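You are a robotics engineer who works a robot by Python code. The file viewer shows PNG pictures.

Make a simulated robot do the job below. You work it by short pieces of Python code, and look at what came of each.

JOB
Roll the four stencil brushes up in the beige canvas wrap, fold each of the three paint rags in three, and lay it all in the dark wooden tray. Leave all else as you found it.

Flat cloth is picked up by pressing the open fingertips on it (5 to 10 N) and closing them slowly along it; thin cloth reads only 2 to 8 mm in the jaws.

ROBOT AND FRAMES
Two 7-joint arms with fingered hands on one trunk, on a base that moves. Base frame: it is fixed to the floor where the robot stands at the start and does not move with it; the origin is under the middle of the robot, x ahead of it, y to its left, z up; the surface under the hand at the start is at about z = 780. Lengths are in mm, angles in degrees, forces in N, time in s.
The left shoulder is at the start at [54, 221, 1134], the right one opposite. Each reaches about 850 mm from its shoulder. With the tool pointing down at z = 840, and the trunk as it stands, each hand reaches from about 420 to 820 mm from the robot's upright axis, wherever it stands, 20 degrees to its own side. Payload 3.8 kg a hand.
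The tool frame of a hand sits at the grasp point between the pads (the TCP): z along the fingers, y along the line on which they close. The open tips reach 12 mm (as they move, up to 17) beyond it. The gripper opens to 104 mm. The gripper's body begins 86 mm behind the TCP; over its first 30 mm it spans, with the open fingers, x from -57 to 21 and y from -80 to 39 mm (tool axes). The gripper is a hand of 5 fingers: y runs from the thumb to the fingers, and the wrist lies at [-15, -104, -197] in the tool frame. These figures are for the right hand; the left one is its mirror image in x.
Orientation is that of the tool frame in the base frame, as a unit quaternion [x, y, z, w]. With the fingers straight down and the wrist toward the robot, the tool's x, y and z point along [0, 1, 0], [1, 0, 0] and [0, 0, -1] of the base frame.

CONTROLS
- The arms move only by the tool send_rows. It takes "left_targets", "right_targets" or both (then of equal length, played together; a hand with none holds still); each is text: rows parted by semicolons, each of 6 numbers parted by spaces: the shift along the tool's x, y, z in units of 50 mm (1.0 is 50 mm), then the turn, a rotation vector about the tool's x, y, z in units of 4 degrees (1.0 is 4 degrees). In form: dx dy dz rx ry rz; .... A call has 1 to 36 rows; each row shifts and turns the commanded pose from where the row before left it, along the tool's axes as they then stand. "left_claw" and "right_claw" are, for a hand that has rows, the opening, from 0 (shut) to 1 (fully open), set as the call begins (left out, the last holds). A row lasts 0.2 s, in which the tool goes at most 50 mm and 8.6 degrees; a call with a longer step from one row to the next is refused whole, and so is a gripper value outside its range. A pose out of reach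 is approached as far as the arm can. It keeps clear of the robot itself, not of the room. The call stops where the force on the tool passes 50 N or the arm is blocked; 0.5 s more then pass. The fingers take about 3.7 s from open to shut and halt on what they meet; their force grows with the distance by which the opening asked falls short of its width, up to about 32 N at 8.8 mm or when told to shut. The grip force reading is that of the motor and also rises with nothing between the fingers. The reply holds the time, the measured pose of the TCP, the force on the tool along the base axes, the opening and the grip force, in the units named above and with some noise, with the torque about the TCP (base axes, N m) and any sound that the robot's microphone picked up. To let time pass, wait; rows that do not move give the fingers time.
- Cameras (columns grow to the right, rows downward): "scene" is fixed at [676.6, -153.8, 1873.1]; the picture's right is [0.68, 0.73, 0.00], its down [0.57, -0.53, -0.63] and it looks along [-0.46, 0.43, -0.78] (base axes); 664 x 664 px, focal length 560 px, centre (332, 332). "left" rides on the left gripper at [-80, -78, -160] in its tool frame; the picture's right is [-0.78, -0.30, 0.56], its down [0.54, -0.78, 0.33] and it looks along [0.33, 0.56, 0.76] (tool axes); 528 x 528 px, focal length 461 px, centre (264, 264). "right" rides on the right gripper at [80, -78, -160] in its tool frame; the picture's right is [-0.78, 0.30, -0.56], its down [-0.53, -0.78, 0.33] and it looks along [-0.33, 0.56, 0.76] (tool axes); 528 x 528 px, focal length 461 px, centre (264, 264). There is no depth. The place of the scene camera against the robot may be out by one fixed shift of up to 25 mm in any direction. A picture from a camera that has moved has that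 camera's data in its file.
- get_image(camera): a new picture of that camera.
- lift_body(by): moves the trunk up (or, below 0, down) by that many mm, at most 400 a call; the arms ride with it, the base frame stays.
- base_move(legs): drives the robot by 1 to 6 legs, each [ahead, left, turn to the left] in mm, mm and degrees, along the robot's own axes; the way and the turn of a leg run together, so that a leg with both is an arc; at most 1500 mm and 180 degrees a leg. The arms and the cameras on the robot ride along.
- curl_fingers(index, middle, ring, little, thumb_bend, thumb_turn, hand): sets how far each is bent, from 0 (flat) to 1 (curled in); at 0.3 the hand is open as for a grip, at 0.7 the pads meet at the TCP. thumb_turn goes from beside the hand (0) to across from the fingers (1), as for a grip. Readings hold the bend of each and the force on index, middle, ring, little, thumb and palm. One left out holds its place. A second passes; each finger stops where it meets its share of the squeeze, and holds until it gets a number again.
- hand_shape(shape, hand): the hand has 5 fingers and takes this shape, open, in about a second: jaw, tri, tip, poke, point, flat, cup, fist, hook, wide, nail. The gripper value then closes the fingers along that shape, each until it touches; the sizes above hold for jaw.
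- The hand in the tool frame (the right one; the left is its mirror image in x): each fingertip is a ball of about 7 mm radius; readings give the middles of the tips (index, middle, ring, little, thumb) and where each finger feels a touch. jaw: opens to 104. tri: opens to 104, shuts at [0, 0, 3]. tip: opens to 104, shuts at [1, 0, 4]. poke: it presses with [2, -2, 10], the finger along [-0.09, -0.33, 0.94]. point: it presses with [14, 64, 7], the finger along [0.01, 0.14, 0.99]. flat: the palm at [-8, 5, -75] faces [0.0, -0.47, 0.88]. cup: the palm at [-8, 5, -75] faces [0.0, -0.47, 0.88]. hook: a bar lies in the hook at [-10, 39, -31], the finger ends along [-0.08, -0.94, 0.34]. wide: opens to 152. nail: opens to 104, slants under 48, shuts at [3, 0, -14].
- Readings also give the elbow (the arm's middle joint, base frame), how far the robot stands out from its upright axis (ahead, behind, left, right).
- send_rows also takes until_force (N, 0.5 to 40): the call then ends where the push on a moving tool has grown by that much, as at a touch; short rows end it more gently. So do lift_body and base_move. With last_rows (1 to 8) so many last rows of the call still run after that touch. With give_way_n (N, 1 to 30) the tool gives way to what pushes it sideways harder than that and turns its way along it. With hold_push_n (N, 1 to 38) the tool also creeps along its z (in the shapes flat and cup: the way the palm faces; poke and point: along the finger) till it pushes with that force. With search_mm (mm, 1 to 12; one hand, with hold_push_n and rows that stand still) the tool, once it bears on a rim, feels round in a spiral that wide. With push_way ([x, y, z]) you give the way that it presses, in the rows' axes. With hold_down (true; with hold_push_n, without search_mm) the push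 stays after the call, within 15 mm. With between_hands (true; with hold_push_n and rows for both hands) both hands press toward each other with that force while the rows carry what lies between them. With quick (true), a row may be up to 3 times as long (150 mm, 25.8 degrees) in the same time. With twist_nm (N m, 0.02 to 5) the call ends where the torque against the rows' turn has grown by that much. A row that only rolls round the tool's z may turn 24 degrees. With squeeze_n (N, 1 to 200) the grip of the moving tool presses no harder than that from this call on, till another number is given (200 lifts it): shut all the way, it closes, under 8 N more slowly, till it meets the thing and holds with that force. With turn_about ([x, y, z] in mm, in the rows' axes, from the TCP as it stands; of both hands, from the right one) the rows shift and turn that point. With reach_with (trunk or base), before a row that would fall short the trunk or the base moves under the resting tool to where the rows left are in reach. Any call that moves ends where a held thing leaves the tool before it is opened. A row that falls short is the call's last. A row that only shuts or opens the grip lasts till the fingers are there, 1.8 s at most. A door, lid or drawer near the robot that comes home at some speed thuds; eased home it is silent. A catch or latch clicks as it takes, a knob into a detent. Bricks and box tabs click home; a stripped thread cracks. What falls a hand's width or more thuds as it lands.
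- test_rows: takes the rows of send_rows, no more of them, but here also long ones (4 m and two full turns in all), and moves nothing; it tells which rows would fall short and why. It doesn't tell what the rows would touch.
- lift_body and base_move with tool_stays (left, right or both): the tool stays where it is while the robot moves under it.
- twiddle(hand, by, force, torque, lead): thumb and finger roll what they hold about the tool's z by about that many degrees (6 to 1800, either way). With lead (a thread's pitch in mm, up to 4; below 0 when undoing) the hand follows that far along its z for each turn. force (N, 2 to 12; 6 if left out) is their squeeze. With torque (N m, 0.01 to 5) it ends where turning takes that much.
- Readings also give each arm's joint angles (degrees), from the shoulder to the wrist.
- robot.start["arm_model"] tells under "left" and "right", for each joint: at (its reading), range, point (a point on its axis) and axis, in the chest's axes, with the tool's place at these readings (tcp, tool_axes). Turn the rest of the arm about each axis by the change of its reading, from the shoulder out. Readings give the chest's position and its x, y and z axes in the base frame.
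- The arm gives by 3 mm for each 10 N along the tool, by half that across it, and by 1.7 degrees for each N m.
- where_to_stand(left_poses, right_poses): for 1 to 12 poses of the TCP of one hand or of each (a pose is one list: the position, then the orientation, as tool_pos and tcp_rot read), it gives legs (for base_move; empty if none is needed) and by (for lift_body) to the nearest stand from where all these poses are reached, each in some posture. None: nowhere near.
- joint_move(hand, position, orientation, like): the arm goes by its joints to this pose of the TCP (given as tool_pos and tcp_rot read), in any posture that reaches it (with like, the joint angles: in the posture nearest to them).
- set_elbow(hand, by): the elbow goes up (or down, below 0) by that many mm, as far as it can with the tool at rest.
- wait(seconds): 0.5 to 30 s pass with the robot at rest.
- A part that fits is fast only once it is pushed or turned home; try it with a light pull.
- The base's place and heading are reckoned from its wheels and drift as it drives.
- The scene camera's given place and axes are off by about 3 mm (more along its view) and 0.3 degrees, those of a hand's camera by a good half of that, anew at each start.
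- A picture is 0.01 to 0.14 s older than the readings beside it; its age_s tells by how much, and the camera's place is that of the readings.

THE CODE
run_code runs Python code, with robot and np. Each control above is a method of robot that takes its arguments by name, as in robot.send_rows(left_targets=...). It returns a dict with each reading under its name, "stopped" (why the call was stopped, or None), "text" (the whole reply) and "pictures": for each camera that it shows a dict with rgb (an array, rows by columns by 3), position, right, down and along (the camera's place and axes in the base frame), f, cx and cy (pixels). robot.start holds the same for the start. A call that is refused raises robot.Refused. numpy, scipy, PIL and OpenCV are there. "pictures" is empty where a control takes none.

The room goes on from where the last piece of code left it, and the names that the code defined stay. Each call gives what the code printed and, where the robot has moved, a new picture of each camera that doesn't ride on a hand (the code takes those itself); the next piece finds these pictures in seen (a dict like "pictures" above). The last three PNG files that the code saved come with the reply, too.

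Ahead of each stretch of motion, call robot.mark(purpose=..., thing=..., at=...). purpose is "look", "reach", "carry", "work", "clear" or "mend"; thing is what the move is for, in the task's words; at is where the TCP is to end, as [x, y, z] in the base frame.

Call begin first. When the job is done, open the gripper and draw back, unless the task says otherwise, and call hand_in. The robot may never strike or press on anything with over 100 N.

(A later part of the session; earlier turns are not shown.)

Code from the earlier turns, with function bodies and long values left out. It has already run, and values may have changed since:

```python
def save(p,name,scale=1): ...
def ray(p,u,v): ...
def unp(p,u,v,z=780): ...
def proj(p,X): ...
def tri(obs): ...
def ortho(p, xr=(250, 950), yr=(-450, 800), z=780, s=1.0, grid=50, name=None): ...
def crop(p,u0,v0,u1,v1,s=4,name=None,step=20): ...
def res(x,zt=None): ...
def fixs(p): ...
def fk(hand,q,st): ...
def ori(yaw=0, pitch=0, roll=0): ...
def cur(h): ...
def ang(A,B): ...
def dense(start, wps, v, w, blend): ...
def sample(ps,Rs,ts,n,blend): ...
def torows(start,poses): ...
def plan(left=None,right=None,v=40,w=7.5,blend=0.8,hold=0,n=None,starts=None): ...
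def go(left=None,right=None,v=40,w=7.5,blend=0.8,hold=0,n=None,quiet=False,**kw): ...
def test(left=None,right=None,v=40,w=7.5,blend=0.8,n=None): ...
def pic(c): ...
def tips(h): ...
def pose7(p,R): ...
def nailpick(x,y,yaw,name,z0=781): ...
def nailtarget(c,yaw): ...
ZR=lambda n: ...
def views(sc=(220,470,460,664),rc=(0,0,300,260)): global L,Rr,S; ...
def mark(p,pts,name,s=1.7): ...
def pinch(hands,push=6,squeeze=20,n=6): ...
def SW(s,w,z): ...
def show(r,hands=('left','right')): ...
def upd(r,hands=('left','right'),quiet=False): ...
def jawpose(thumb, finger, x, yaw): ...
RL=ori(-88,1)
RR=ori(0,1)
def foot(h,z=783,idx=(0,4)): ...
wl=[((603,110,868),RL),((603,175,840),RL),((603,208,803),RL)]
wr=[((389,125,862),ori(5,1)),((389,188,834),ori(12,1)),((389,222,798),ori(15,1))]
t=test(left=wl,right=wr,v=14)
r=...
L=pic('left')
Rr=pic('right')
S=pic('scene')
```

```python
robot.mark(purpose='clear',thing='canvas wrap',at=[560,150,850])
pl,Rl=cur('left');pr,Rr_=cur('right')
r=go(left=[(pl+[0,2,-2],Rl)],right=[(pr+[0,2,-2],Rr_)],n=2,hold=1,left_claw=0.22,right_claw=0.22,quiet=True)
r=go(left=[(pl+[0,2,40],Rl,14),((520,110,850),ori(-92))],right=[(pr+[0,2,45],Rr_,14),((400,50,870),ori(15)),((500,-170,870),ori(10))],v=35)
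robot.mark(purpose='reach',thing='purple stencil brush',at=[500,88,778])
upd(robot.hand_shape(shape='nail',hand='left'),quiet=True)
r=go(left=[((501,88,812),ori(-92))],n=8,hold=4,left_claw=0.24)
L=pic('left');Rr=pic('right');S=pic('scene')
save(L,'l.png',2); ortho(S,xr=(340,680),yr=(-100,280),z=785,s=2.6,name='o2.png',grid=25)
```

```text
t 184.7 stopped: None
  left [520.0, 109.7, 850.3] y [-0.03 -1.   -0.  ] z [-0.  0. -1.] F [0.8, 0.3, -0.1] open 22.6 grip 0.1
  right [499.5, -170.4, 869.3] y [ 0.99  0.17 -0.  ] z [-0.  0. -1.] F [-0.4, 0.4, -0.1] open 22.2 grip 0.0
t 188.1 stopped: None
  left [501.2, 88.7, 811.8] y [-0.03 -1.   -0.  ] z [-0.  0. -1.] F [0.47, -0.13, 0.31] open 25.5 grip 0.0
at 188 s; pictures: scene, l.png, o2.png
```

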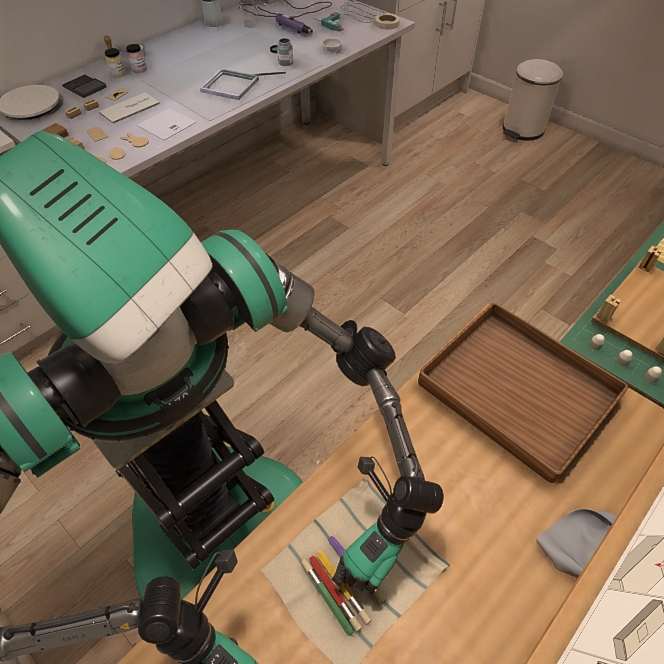

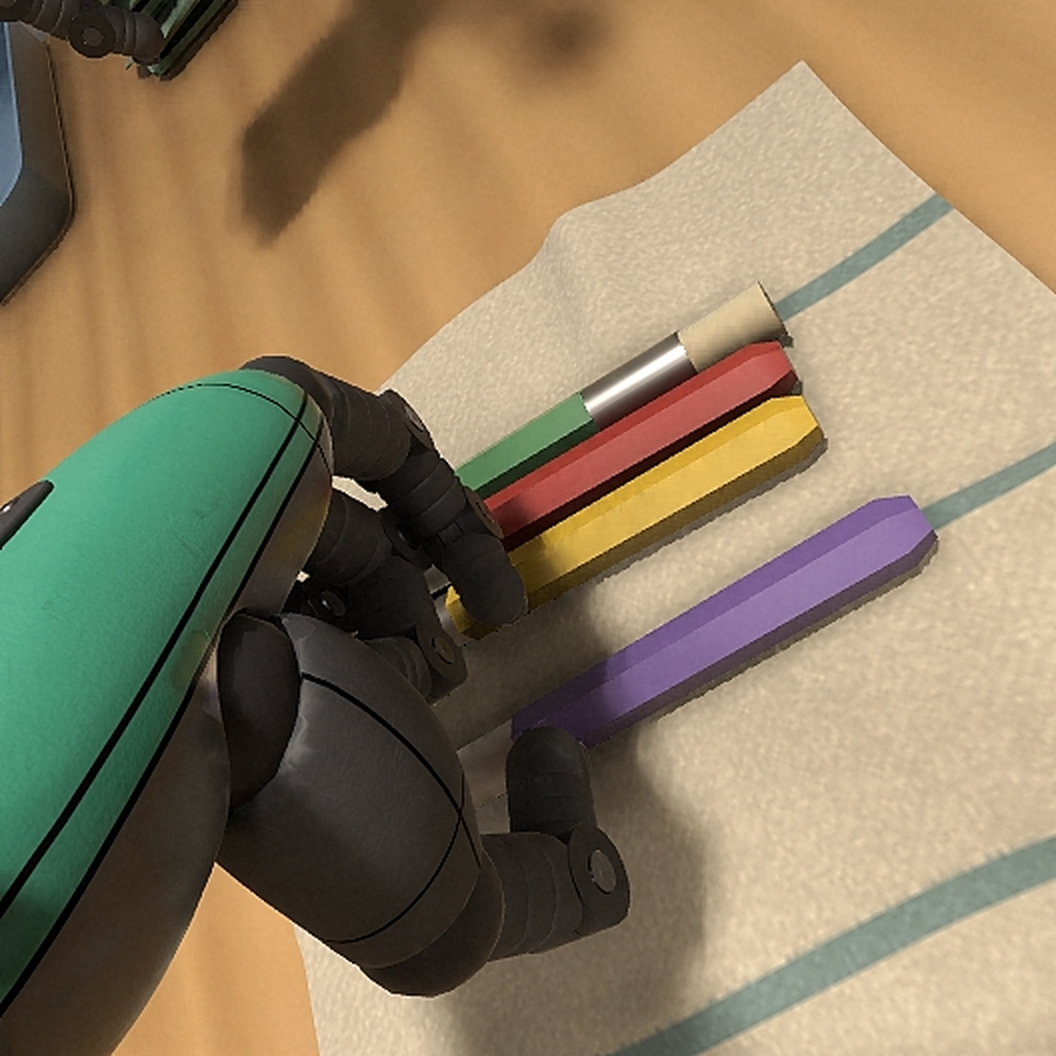

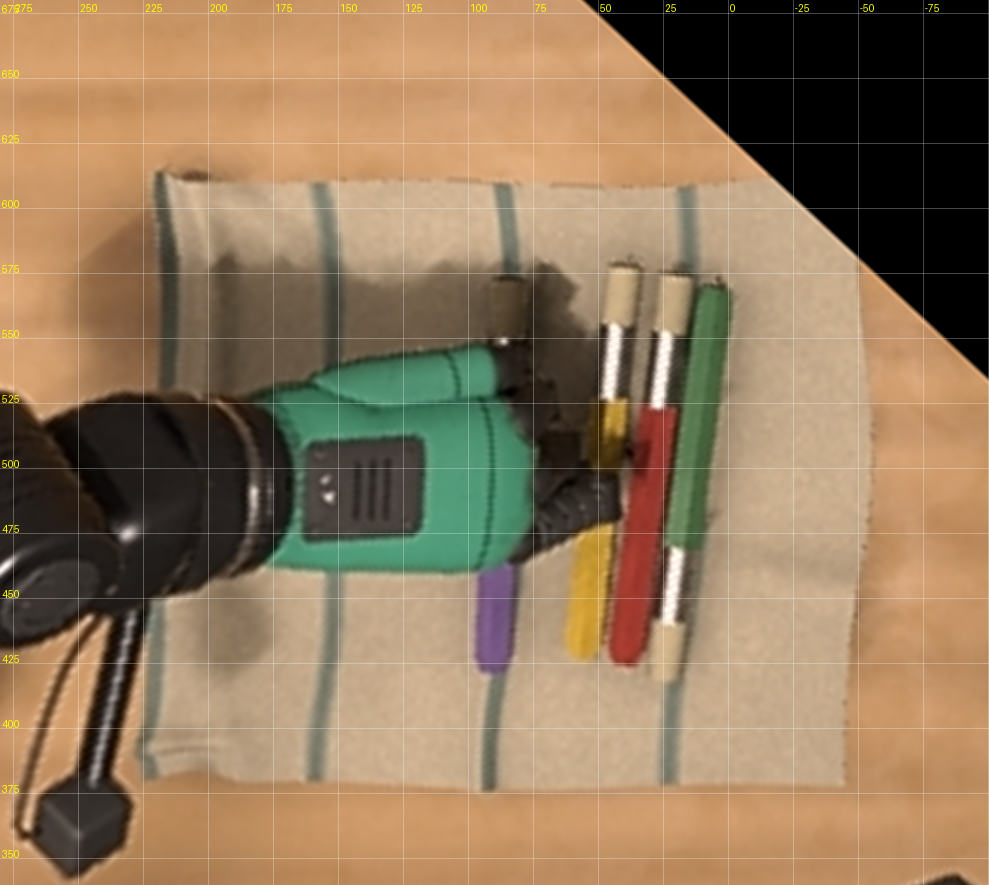

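```python
a=unp(L,922/2,520/2,789.5);b=unp(L,520/2,738/2,789.5); print(a.round(1),b.round(1))
ye=[unp(L,810/2,420/2,789.5),unp(L,455/2,615/2,789.5)]; re=[unp(L,785/2,362/2,789.5),unp(L,500/2,520/2,789.5)]
print('yellow',np.round(ye,1),'red',np.round(re,1))
d=(b-a)/np.linalg.norm(b-a); c=a+d*77; yaw=np.degrees(np.arctan2(d[1],d[0]))-90; print(c.round(1),yaw)
t=nailtarget(c,yaw); R=ori(yaw)
go(left=[((t[0],t[1]+3,785),R)],v=12,quiet=True)
r=go(left=[((t[0],t[1]+3,772),R)],v=2,until_force=1.2)
p,R=cur('left')
r=go(left=[(p+[0,-2,0.3],R)],n=2,hold=4,left_claw=0,squeeze_n=6)
robot.mark(purpose='carry',thing='purple stencil brush',at=[502,39,793])
p,R=cur('left')
r=go(left=[(p+[0,0,24],R,8),((503,39,806),ori(-96.5),15)],v=15)
L=pic('left');save(L,'l.png',2)
```

```text
[421.   88.9 789.5] [522.4  82.1 789.5]
yellow [[427.3  54.9 789.5]
 [528.4  42.4 789.5]] red [[424.4  38.1 789.5]
 [506.1  25.8 789.5]]
[497.8  83.8 789.5] -93.82822863740903
t 190.2 stopped: stopped in row 2 (left hand): the force on the tool changed by as much as was asked; the commanded pose now lies on the row's line, as far along as the tool got
  left [500.6, 84.6, 789.3] y [-0.07 -1.    0.01] z [ 0.01 -0.01 -1.  ] F [0.9, 0.0, 2.0] open 24.5 grip 0.0
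t 191.9 stopped: None
  left [500.7, 83.1, 789.4] y [-0.06 -1.    0.  ] z [ 0.01 -0.   -1.  ] F [0.44, -0.28, 3.56] open 5.9 grip 5.5
t 193.1 stopped: stopped in row 3 (left hand): the held thing left the tool; the commanded pose is now the measured one
  left [501.1, 80.6, 809.2] y [-0.06 -1.    0.  ] z [ 0.01 -0.   -1.  ] F [0.2, 0.0, -0.1] open 0.0 grip 0.2
at 193 s; pictures: scene, l.png
```

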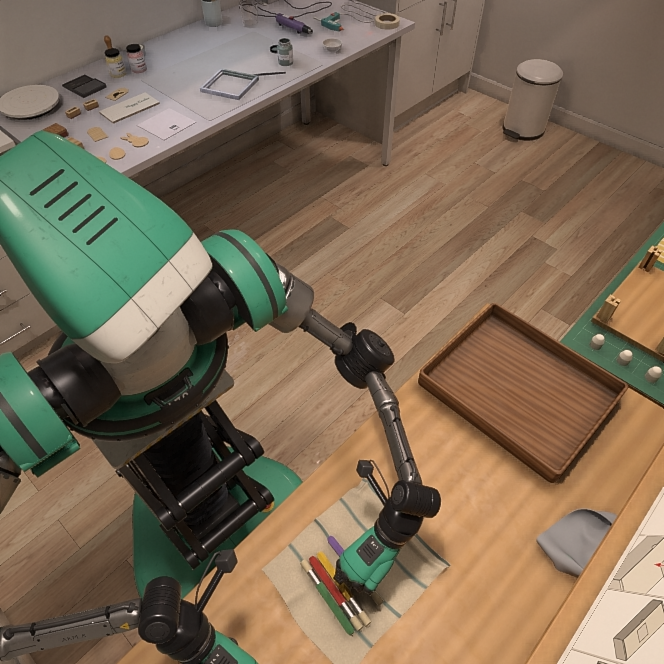

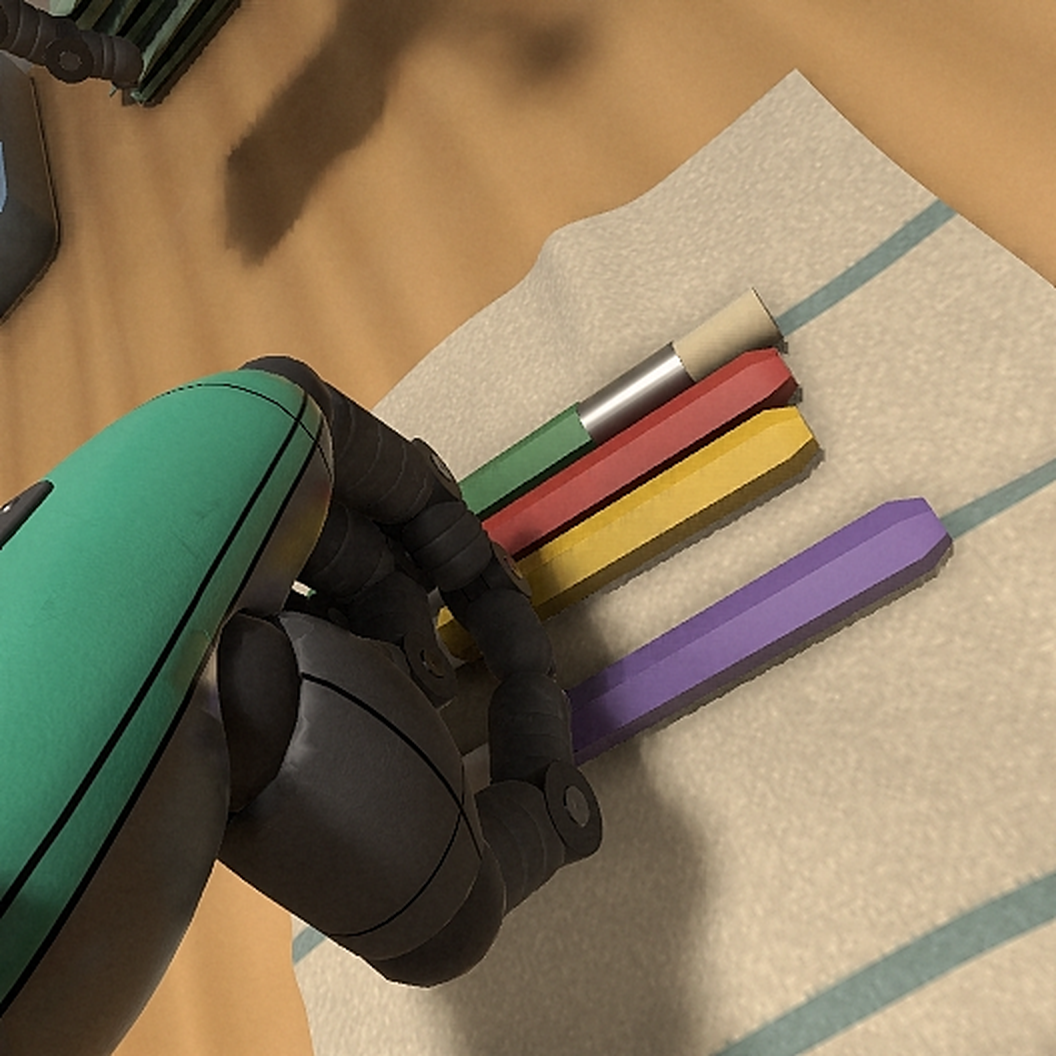

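```python
R=ori(-93.8)
robot.mark(purpose='mend',thing='purple stencil brush',at=[501,98,778])
r=go(left=[((500.6,85,794),R)],n=5,left_claw=0.26,quiet=True)
r=go(left=[((500.6,86.5,790),R),((501.2,96,783.5),R),((501.5,101,778.5),R)],v=2.5,until_force=4,blend=0.3)
print(tips('left')[[0,4]])
L=pic('left');save(L,'l.png',2)
```

```text
t 196.4 stopped: stopped in row 7 (left hand): the force on the tool changed by as much as was asked; the commanded pose now lies on the row's line, as far along as the tool got
  left [501.6, 92.2, 788.0] y [-0.07 -1.    0.01] z [-0.   -0.01 -1.  ] F [0.4, 0.1, 2.9] open 26.2 grip 0.1
[[498.2  72.  801.3]
 [500.3 112.6 803. ]]
at 196 s; pictures: scene, l.png
```

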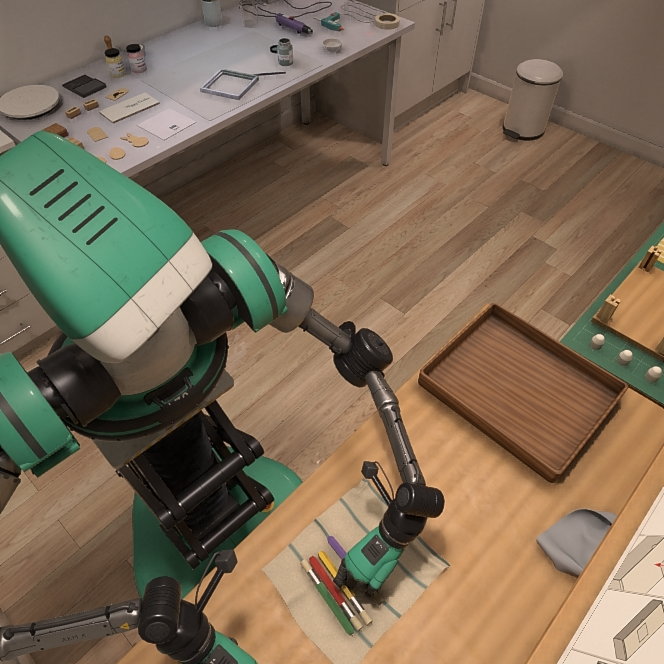

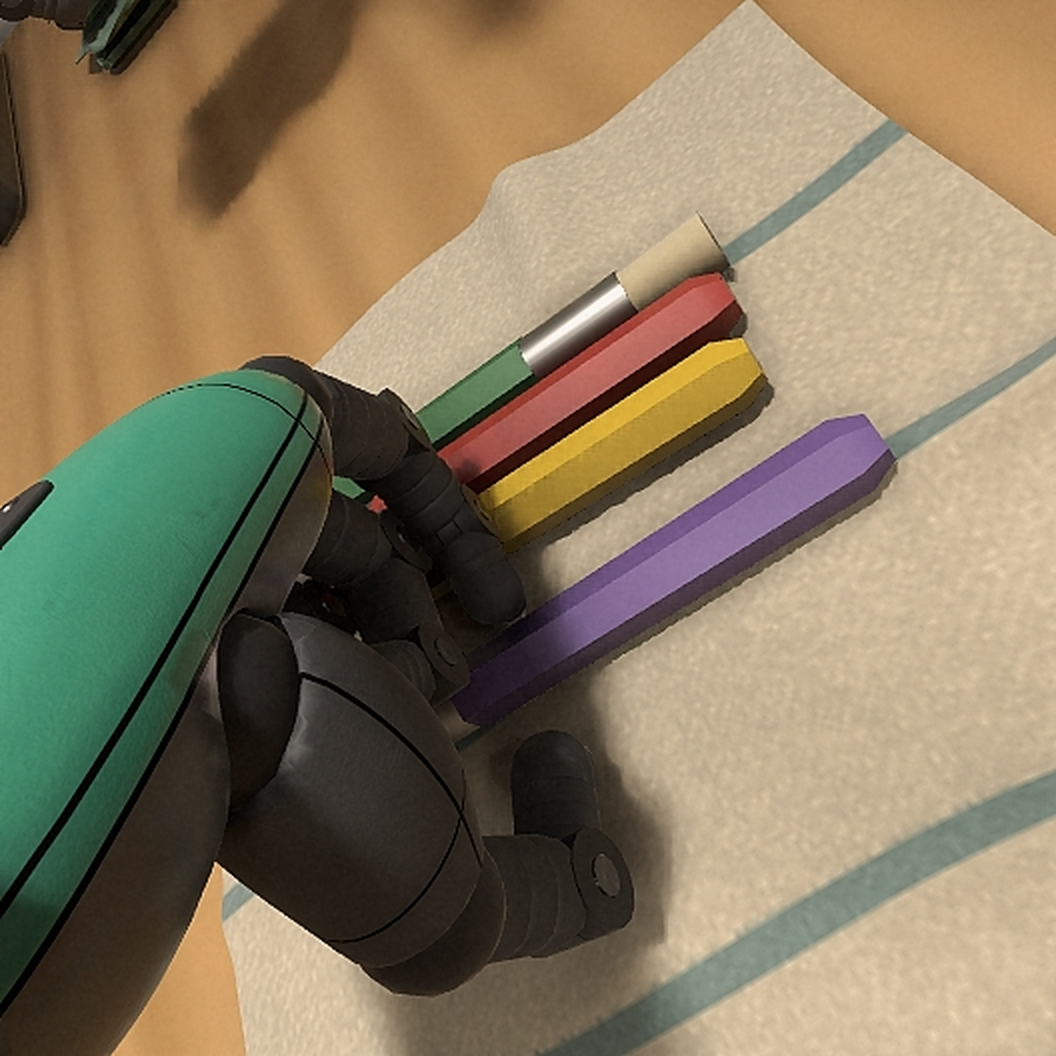

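```python
r=go(left=[((502,100,788.3),R),((502.5,107,786),R)],v=3,until_force=4,blend=0.3)
L=pic('left');save(L,'l.png',2)
print(tips('left')[[0,4]])
```

```text
t 198.1 stopped: None
  left [501.9, 106.1, 784.4] y [-0.07 -1.    0.  ] z [-0. -0. -1.] F [0.2, -0.3, -0.1] open 27.2 grip 0.1
[[498.9  85.4 798.1]
 [500.6 126.5 799.5]]
at 198 s; pictures: scene, l.png
```

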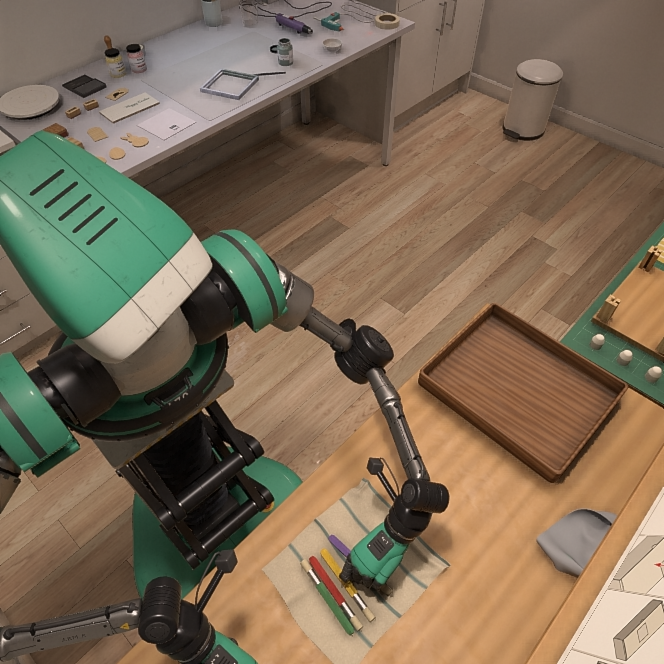

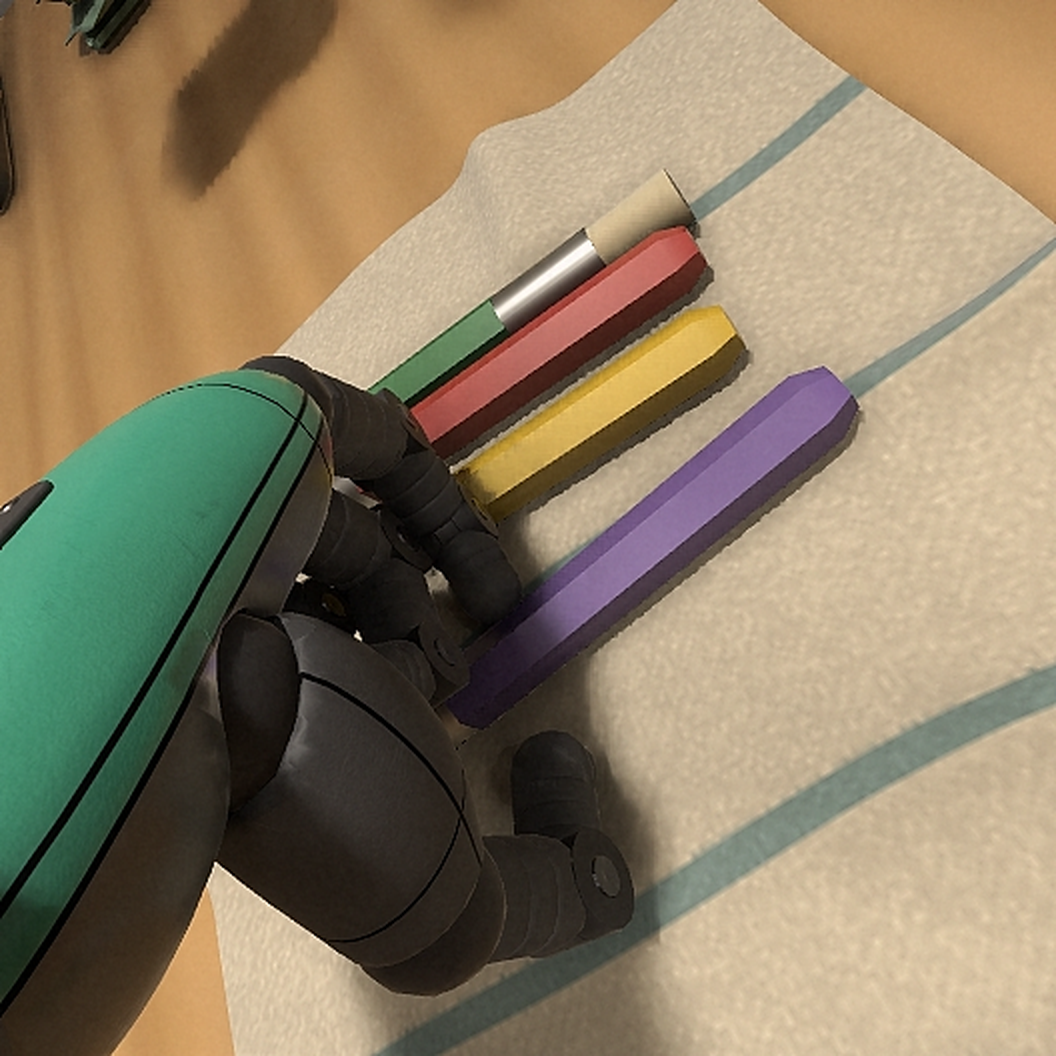

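```python
a=unp(L,842/2,385/2,789.5);b=unp(L,462/2,712/2,789.5); print(a.round(1),b.round(1))
ye=[unp(L,735/2,328/2,789.5),unp(L,480/2,497/2,789.5)]; re=[unp(L,697/2,248/2,789.5),unp(L,425/2,430/2,789.5)]
print('yellow',np.round(ye,1),'red',np.round(re,1))
d=(b-a)/np.linalg.norm(b-a); c=a+d*77; yaw=np.degrees(np.arctan2(d[1],d[0]))-90; print(c.round(1),yaw)
t=nailtarget(c,yaw); R=ori(yaw); print(t)
r=go(left=[((t[0],t[1]+4,781),R),((t[0],t[1]+4,772),R)],v=2,until_force=1.5)
p,R=cur('left')
if p[2]<781:
    r=go(left=[(p+[0,-3,0.2],R)],n=3,hold=3,left_claw=0,squeeze_n=6)
    p,R=cur('left')
    r=go(left=[(p+[0,0,26],R)],v=8)
L=pic('left');save(L,'l.png',2)
```

```text
[418.8  89.8 789.5] [519.6  99.4 789.5]
yellow [[427.7  63.  789.5]
 [495.7  55.4 789.5]] red [[423.8  38.5 789.5]
 [502.2  26.5 789.5]]
[495.5  97.1 789.5] -84.52461088992297
[498.55889514  96.62906892]
t 200.3 stopped: stopped in row 8 (left hand): the force on the tool changed by as much as was asked; the commanded pose now lies on the row's line, as far along as the tool got
  left [498.8, 101.0, 778.3] y [ 0.09 -1.   -0.  ] z [ 0.  0. -1.] F [0.4, -0.2, 1.2] open 26.4 grip 0.2
t 202.0 stopped: None
  left [498.7, 98.3, 778.6] y [ 0.09 -1.   -0.  ] z [ 0.  0. -1.] F [0.31, -0.21, 0.11] open 10.3 grip 5.6
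t 203.2 stopped: None
  left [499.0, 97.9, 804.3] y [ 0.09 -1.   -0.  ] z [ 0.  0. -1.] F [0.3, -0.2, 0.0] open 8.5 grip 6.1
at 203 s; pictures: scene, l.png
```

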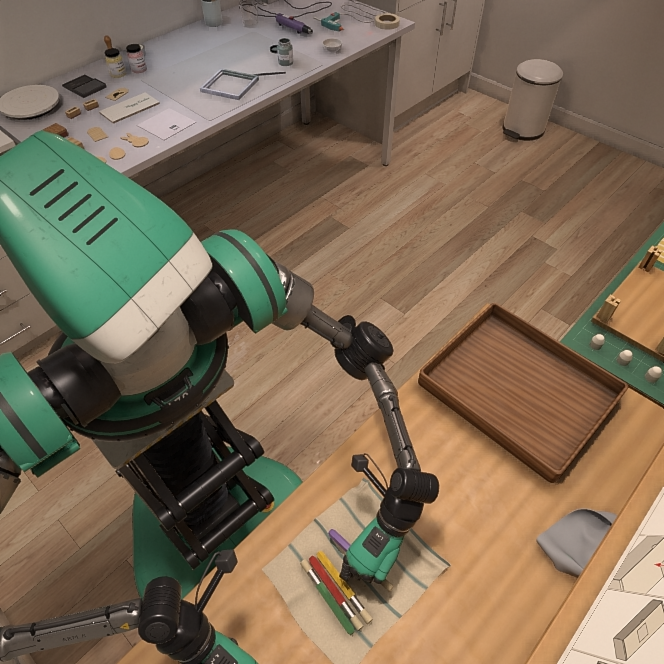

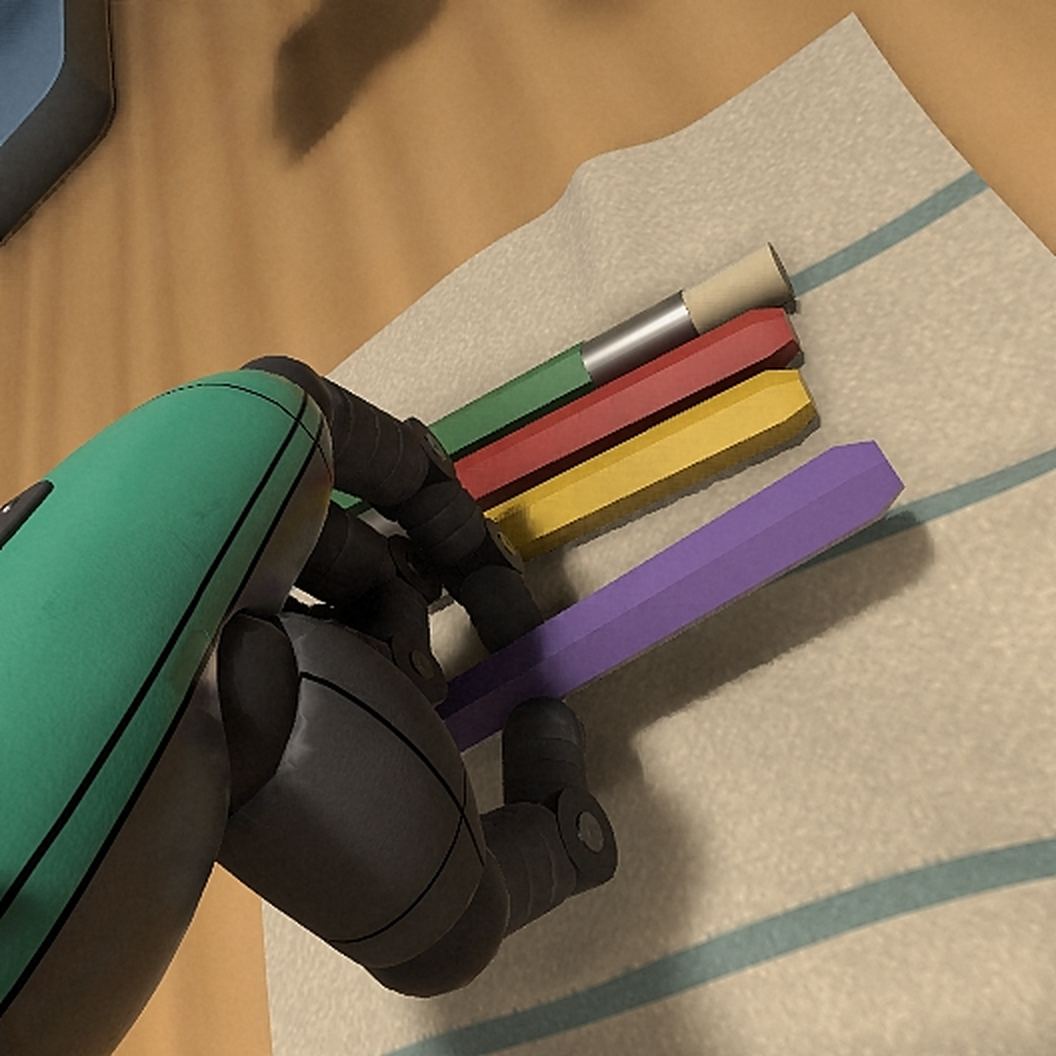

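```python
gr=[unp(L,780/2,275/2,789.5),unp(L,440/2,440/2,789.5)]; re=[unp(L,790/2,335/2,789.5),unp(L,465/2,485/2,789.5)]; ye=[unp(L,808/2,397/2,789.5),unp(L,505/2,538/2,789.5)]
print(np.round(gr,1),np.round(re,1),np.round(ye,1))
def yat(l,x): return l[0][1]+(l[1][1]-l[0][1])*(x-l[0][0])/(l[1][0]-l[0][0])
yg=(yat(gr,497)+yat(re,497))/2; an=np.degrees(np.arctan2((yat(gr,560)+yat(re,560))/2-yg,63)); print(yg,an)
R=ori(-90+an); t=nailtarget((497,yg),-90+an)
robot.mark(purpose='carry',thing='purple stencil brush',at=[float(t[0]),float(t[1]),792])
r=go(left=[((t[0],t[1]+10,808),R),((t[0],t[1],799),R,6)],v=15,quiet=True)
r=go(left=[((t[0],t[1],786),R)],v=2,until_force=0.8)
p,R=cur('left')
robot.mark(purpose='clear',thing='purple stencil brush',at=[450,20,860])
r=go(left=[(p+[0,0,0.8],R)],n=2,hold=1,left_claw=0.24,quiet=True)
r=go(left=[(p+[0,0,35],R,12),((440,20,865),ori(-50))],v=25)
L=pic('left');Rr=pic('right');S=pic('scene')
save(Rr,'r.png',1.7);save(L,'l.png',1.7)
```

```text
[[420.5  22.5 789.5]
 [519.6   7.3 789.5]] [[424.7  38.6 789.5]
 [515.1  25.7 789.5]] [[427.3  55.2 789.5]
 [507.4  47.1 789.5]]
19.512662796267893 -8.428822940470196
t 206.7 stopped: stopped in row 6 (left hand): the force on the tool changed by as much as was asked; the commanded pose now lies on the row's line, as far along as the tool got
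  left [500.0, 18.2, 792.9] y [-0.15 -0.99 -0.  ] z [-0.01  0.   -1.  ] F [0.4, -0.3, 0.0] open 8.2 grip 5.8
t 211.3 stopped: None
  left [439.7, 20.5, 864.5] y [ 0.64 -0.76  0.01] z [ 0.01 -0.   -1.  ] F [0.5, -0.2, 0.3] open 25.4 grip 0.0
at 211 s; pictures: scene, r.png, l.png
```

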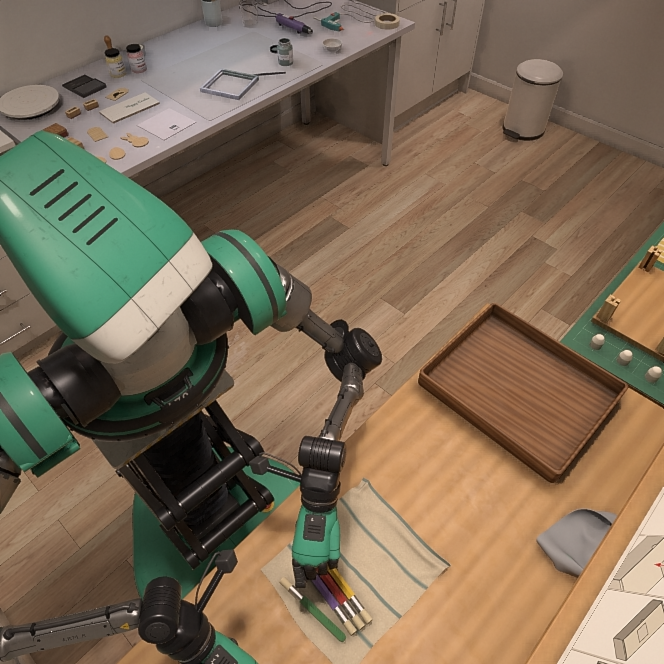

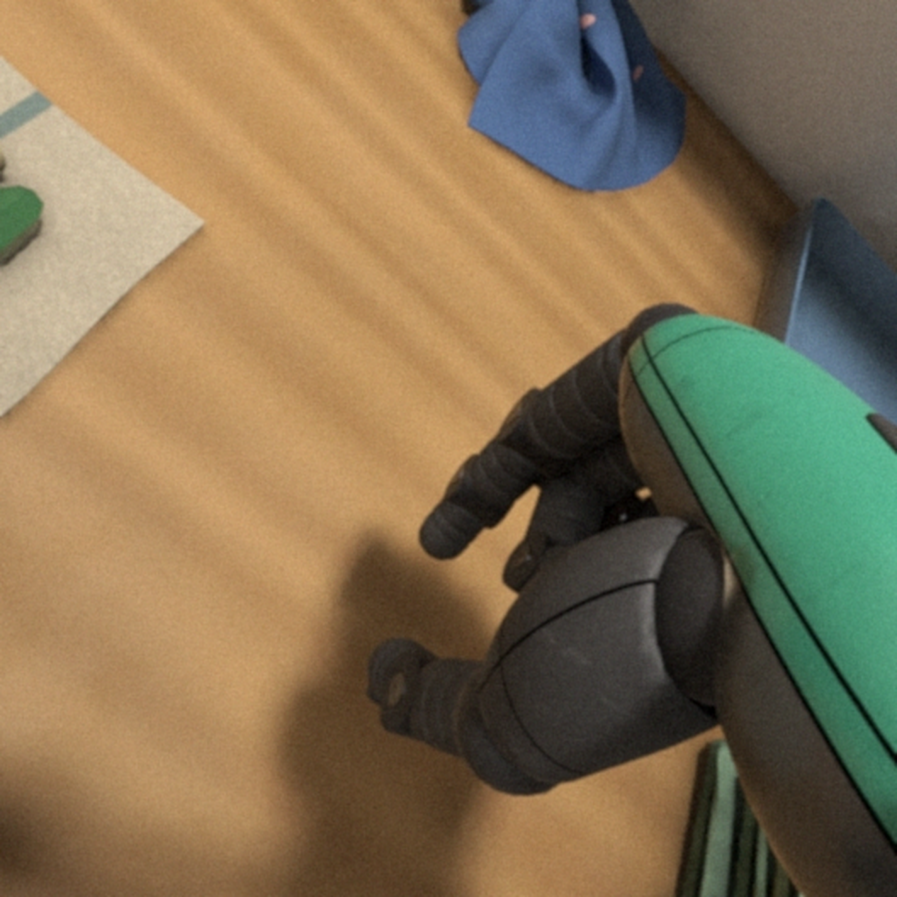

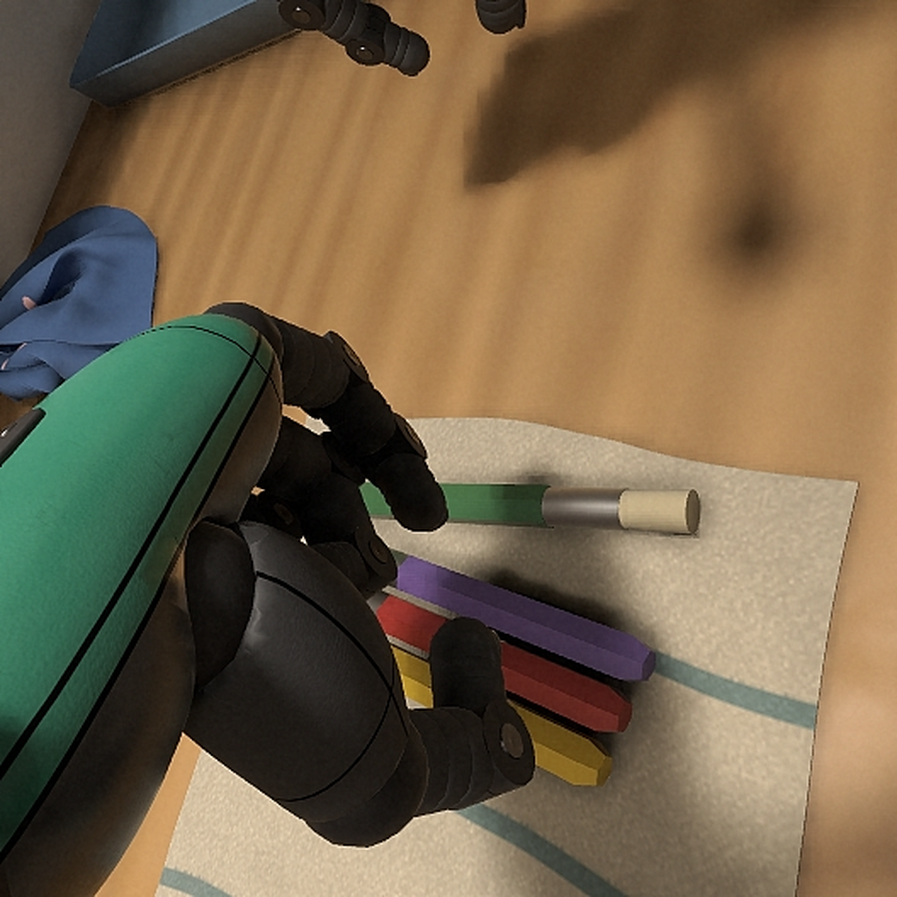

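```python
print('near corner L',unp(L,858/1.7,481/1.7,783.5).round(1),'far corner R',unp(Rr,204/1.7,224/1.7,780).round(1))
robot.mark(purpose='reach',thing='right corners of the canvas wrap',at=[389,-40,797])
upd(robot.hand_shape(shape='tip',hand='left'),quiet=True)
RL=ori(-3,1); RR=ori(3,1)
r=go(left=[((389,-40,845),RL),((389,-40,820),RL,10)],right=[((594,-52,845),RR),((594,-52,817),RR,10)],v=18,left_claw=0.24,right_claw=0.24,hold=2)
L=pic('left');Rr=pic('right');S=pic('scene')
mark(L,foot('left',783.5),'l.png',2);mark(Rr,foot('right',780),'r.png',2)
print(tips('left')[[0,4]],tips('right')[[0,4]])
```

```text
near corner L [374.8 -43.1 783.5] far corner R [605.8 -52.2 780. ]
t 215.5 stopped: None
  left [388.4, -40.1, 819.6] y [ 1.   -0.05  0.02] z [ 0.02 -0.   -1.  ] F [0.47, -0.31, 0.11] open 24.9 grip 0.0
  right [594.0, -52.1, 816.9] y [1.   0.06 0.02] z [ 0.02  0.   -1.  ] F [-0.2, 0.21, 0.0] open 23.6 grip 0.1
[[407.8 -40.7 815.6]
 [368.5 -39.2 816.1]] [[614.2 -50.5 813.3]
 [573.7 -52.7 812.9]]
at 216 s; pictures: scene, l.png, r.png
```

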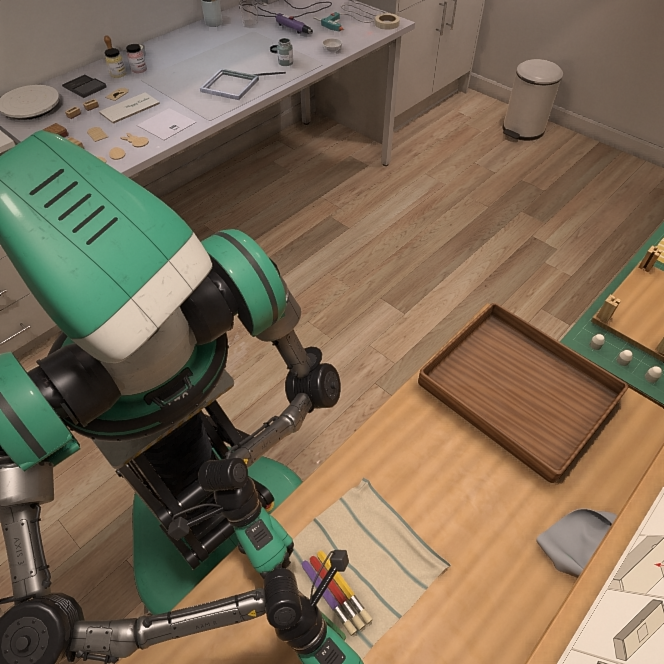

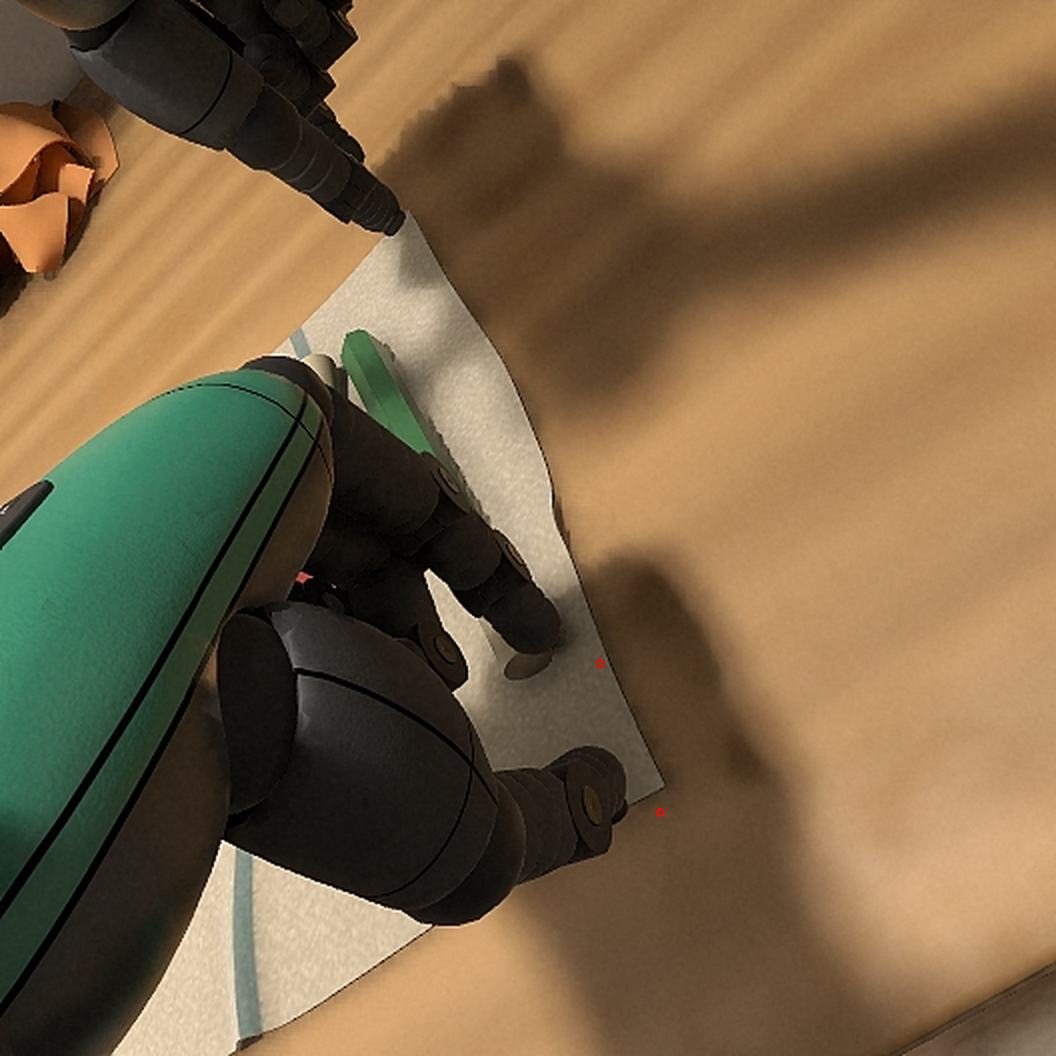

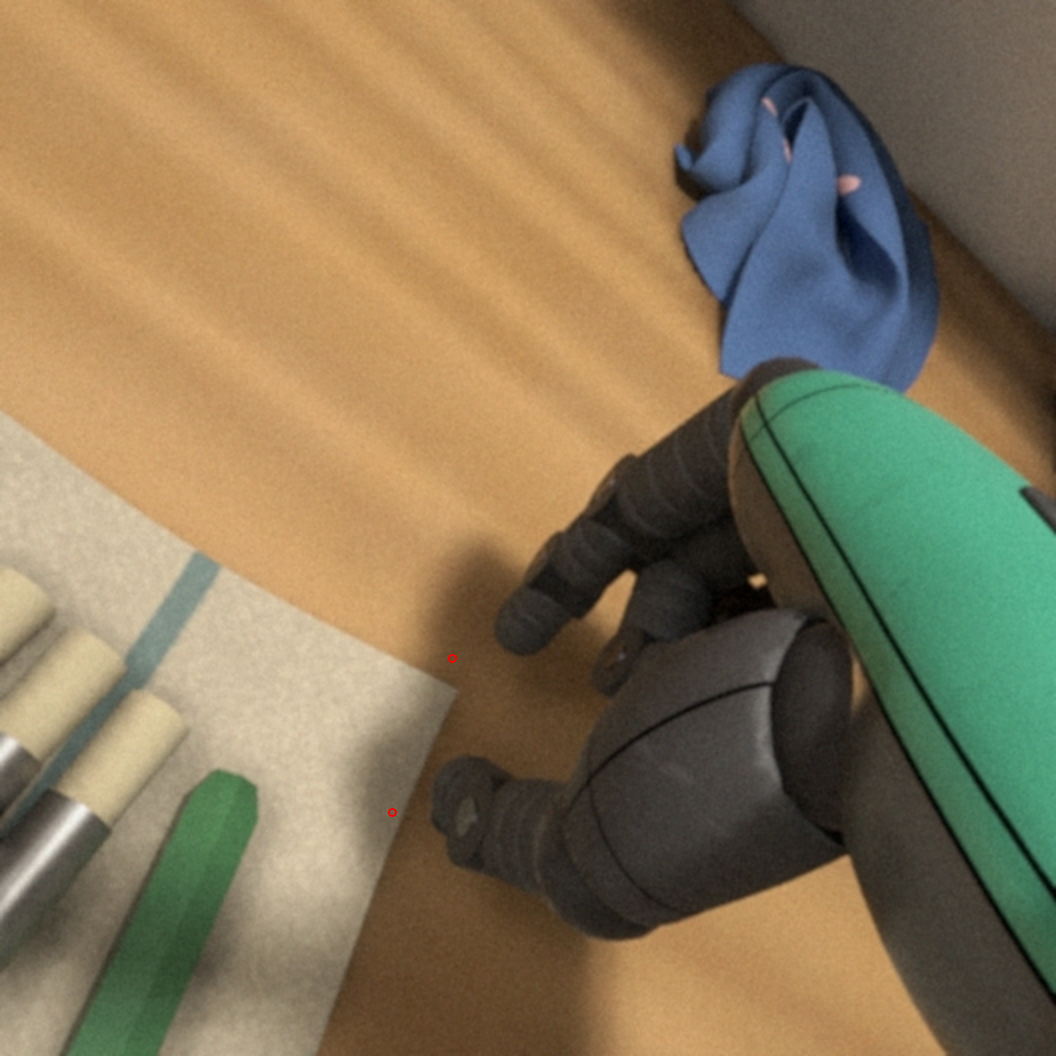

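```python
print(unp(L,664/2,787/2,783.5).round(1),unp(Rr,457/2,690/2,780).round(1))
r=go(left=[((389,-37,799),RL)],right=[((590,-48.5,797),RR)],v=8)
robot.mark(purpose='work',thing='canvas wrap: pinch the right corners',at=[389,-37,795])
def pinch(hands,push=5,squeeze=20,n=5):
    for i in range(3):
        k={h+'_targets':ZR(3) for h in hands}
        r=upd(robot.send_rows(**k,hold_push_n=push),hands,quiet=True)
        if all(r[h+'_wrist_force'][2]>push*0.55 for h in hands): break
    show(r,hands)
    k={h+'_targets':ZR(n) for h in hands}; k.update({h+'_claw':0 for h in hands})
    r=upd(robot.send_rows(**k,squeeze_n=squeeze,hold_push_n=push),hands)
    return r
r=pinch(['left','right'])
pl,_=cur('left');pr,_=cur('right'); ZL,ZRt=pl[2],pr[2]
robot.mark(purpose='work',thing='canvas wrap: fold the right edge over the brushes',at=[389,50,820])
r=go(left=[(pl+[-2,10,32],RL)],right=[(pr+[2,10,32],RR)],v=7)
L=pic('left');Rr=pic('right');S=pic('scene')
save(L,'l.png',1.7);save(Rr,'r.png',1.7)
```

```text
[373.  -42.5 783.5] [607.7 -54.9 780. ]
t 216.7 stopped: None
  left [389.0, -37.1, 799.4] y [ 1.   -0.05  0.01] z [ 0.01  0.   -1.  ] F [0.4, -0.5, 0.1] open 24.9 grip 0.0
  right [590.1, -48.5, 796.4] y [1.   0.05 0.02] z [ 0.02 -0.   -1.  ] F [-0.1, 0.3, 0.2] open 23.6 grip 0.1
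t 217.8 stopped: None
  left [388.4, -37.4, 793.7] y [ 1.   -0.05  0.01] z [ 0.01  0.   -1.  ] F [0.27, -0.28, 0.72] open 25.1 grip 0.0
  right [590.5, -48.0, 794.3] y [1.   0.05 0.02] z [ 0.02  0.   -1.  ] F [-0.41, 0.29, 2.95] open 24.1 grip 0.1
t 221.0 stopped: None
  left [390.3, -37.1, 795.2] y [ 1.   -0.05  0.02] z [ 0.02  0.   -1.  ] F [4.06, 0.19, 5.15] open 0.0 grip 20.1
  right [588.2, -48.0, 794.6] y [1.   0.05 0.01] z [ 0.01  0.   -1.  ] F [-3.91, 0.15, 5.03] open 0.0 grip 19.8
t 222.4 stopped: None
  left [388.1, -26.6, 824.2] y [ 1.   -0.05  0.01] z [ 0.01  0.   -1.  ] F [3.8, 0.1, -0.1] open 0.0 grip 20.4
  right [590.9, -37.4, 823.7] y [1.   0.05 0.01] z [ 0.01  0.   -1.  ] F [-3.7, 0.6, 0.0] open 0.0 grip 19.5
at 223 s; pictures: scene, l.png, r.png
```

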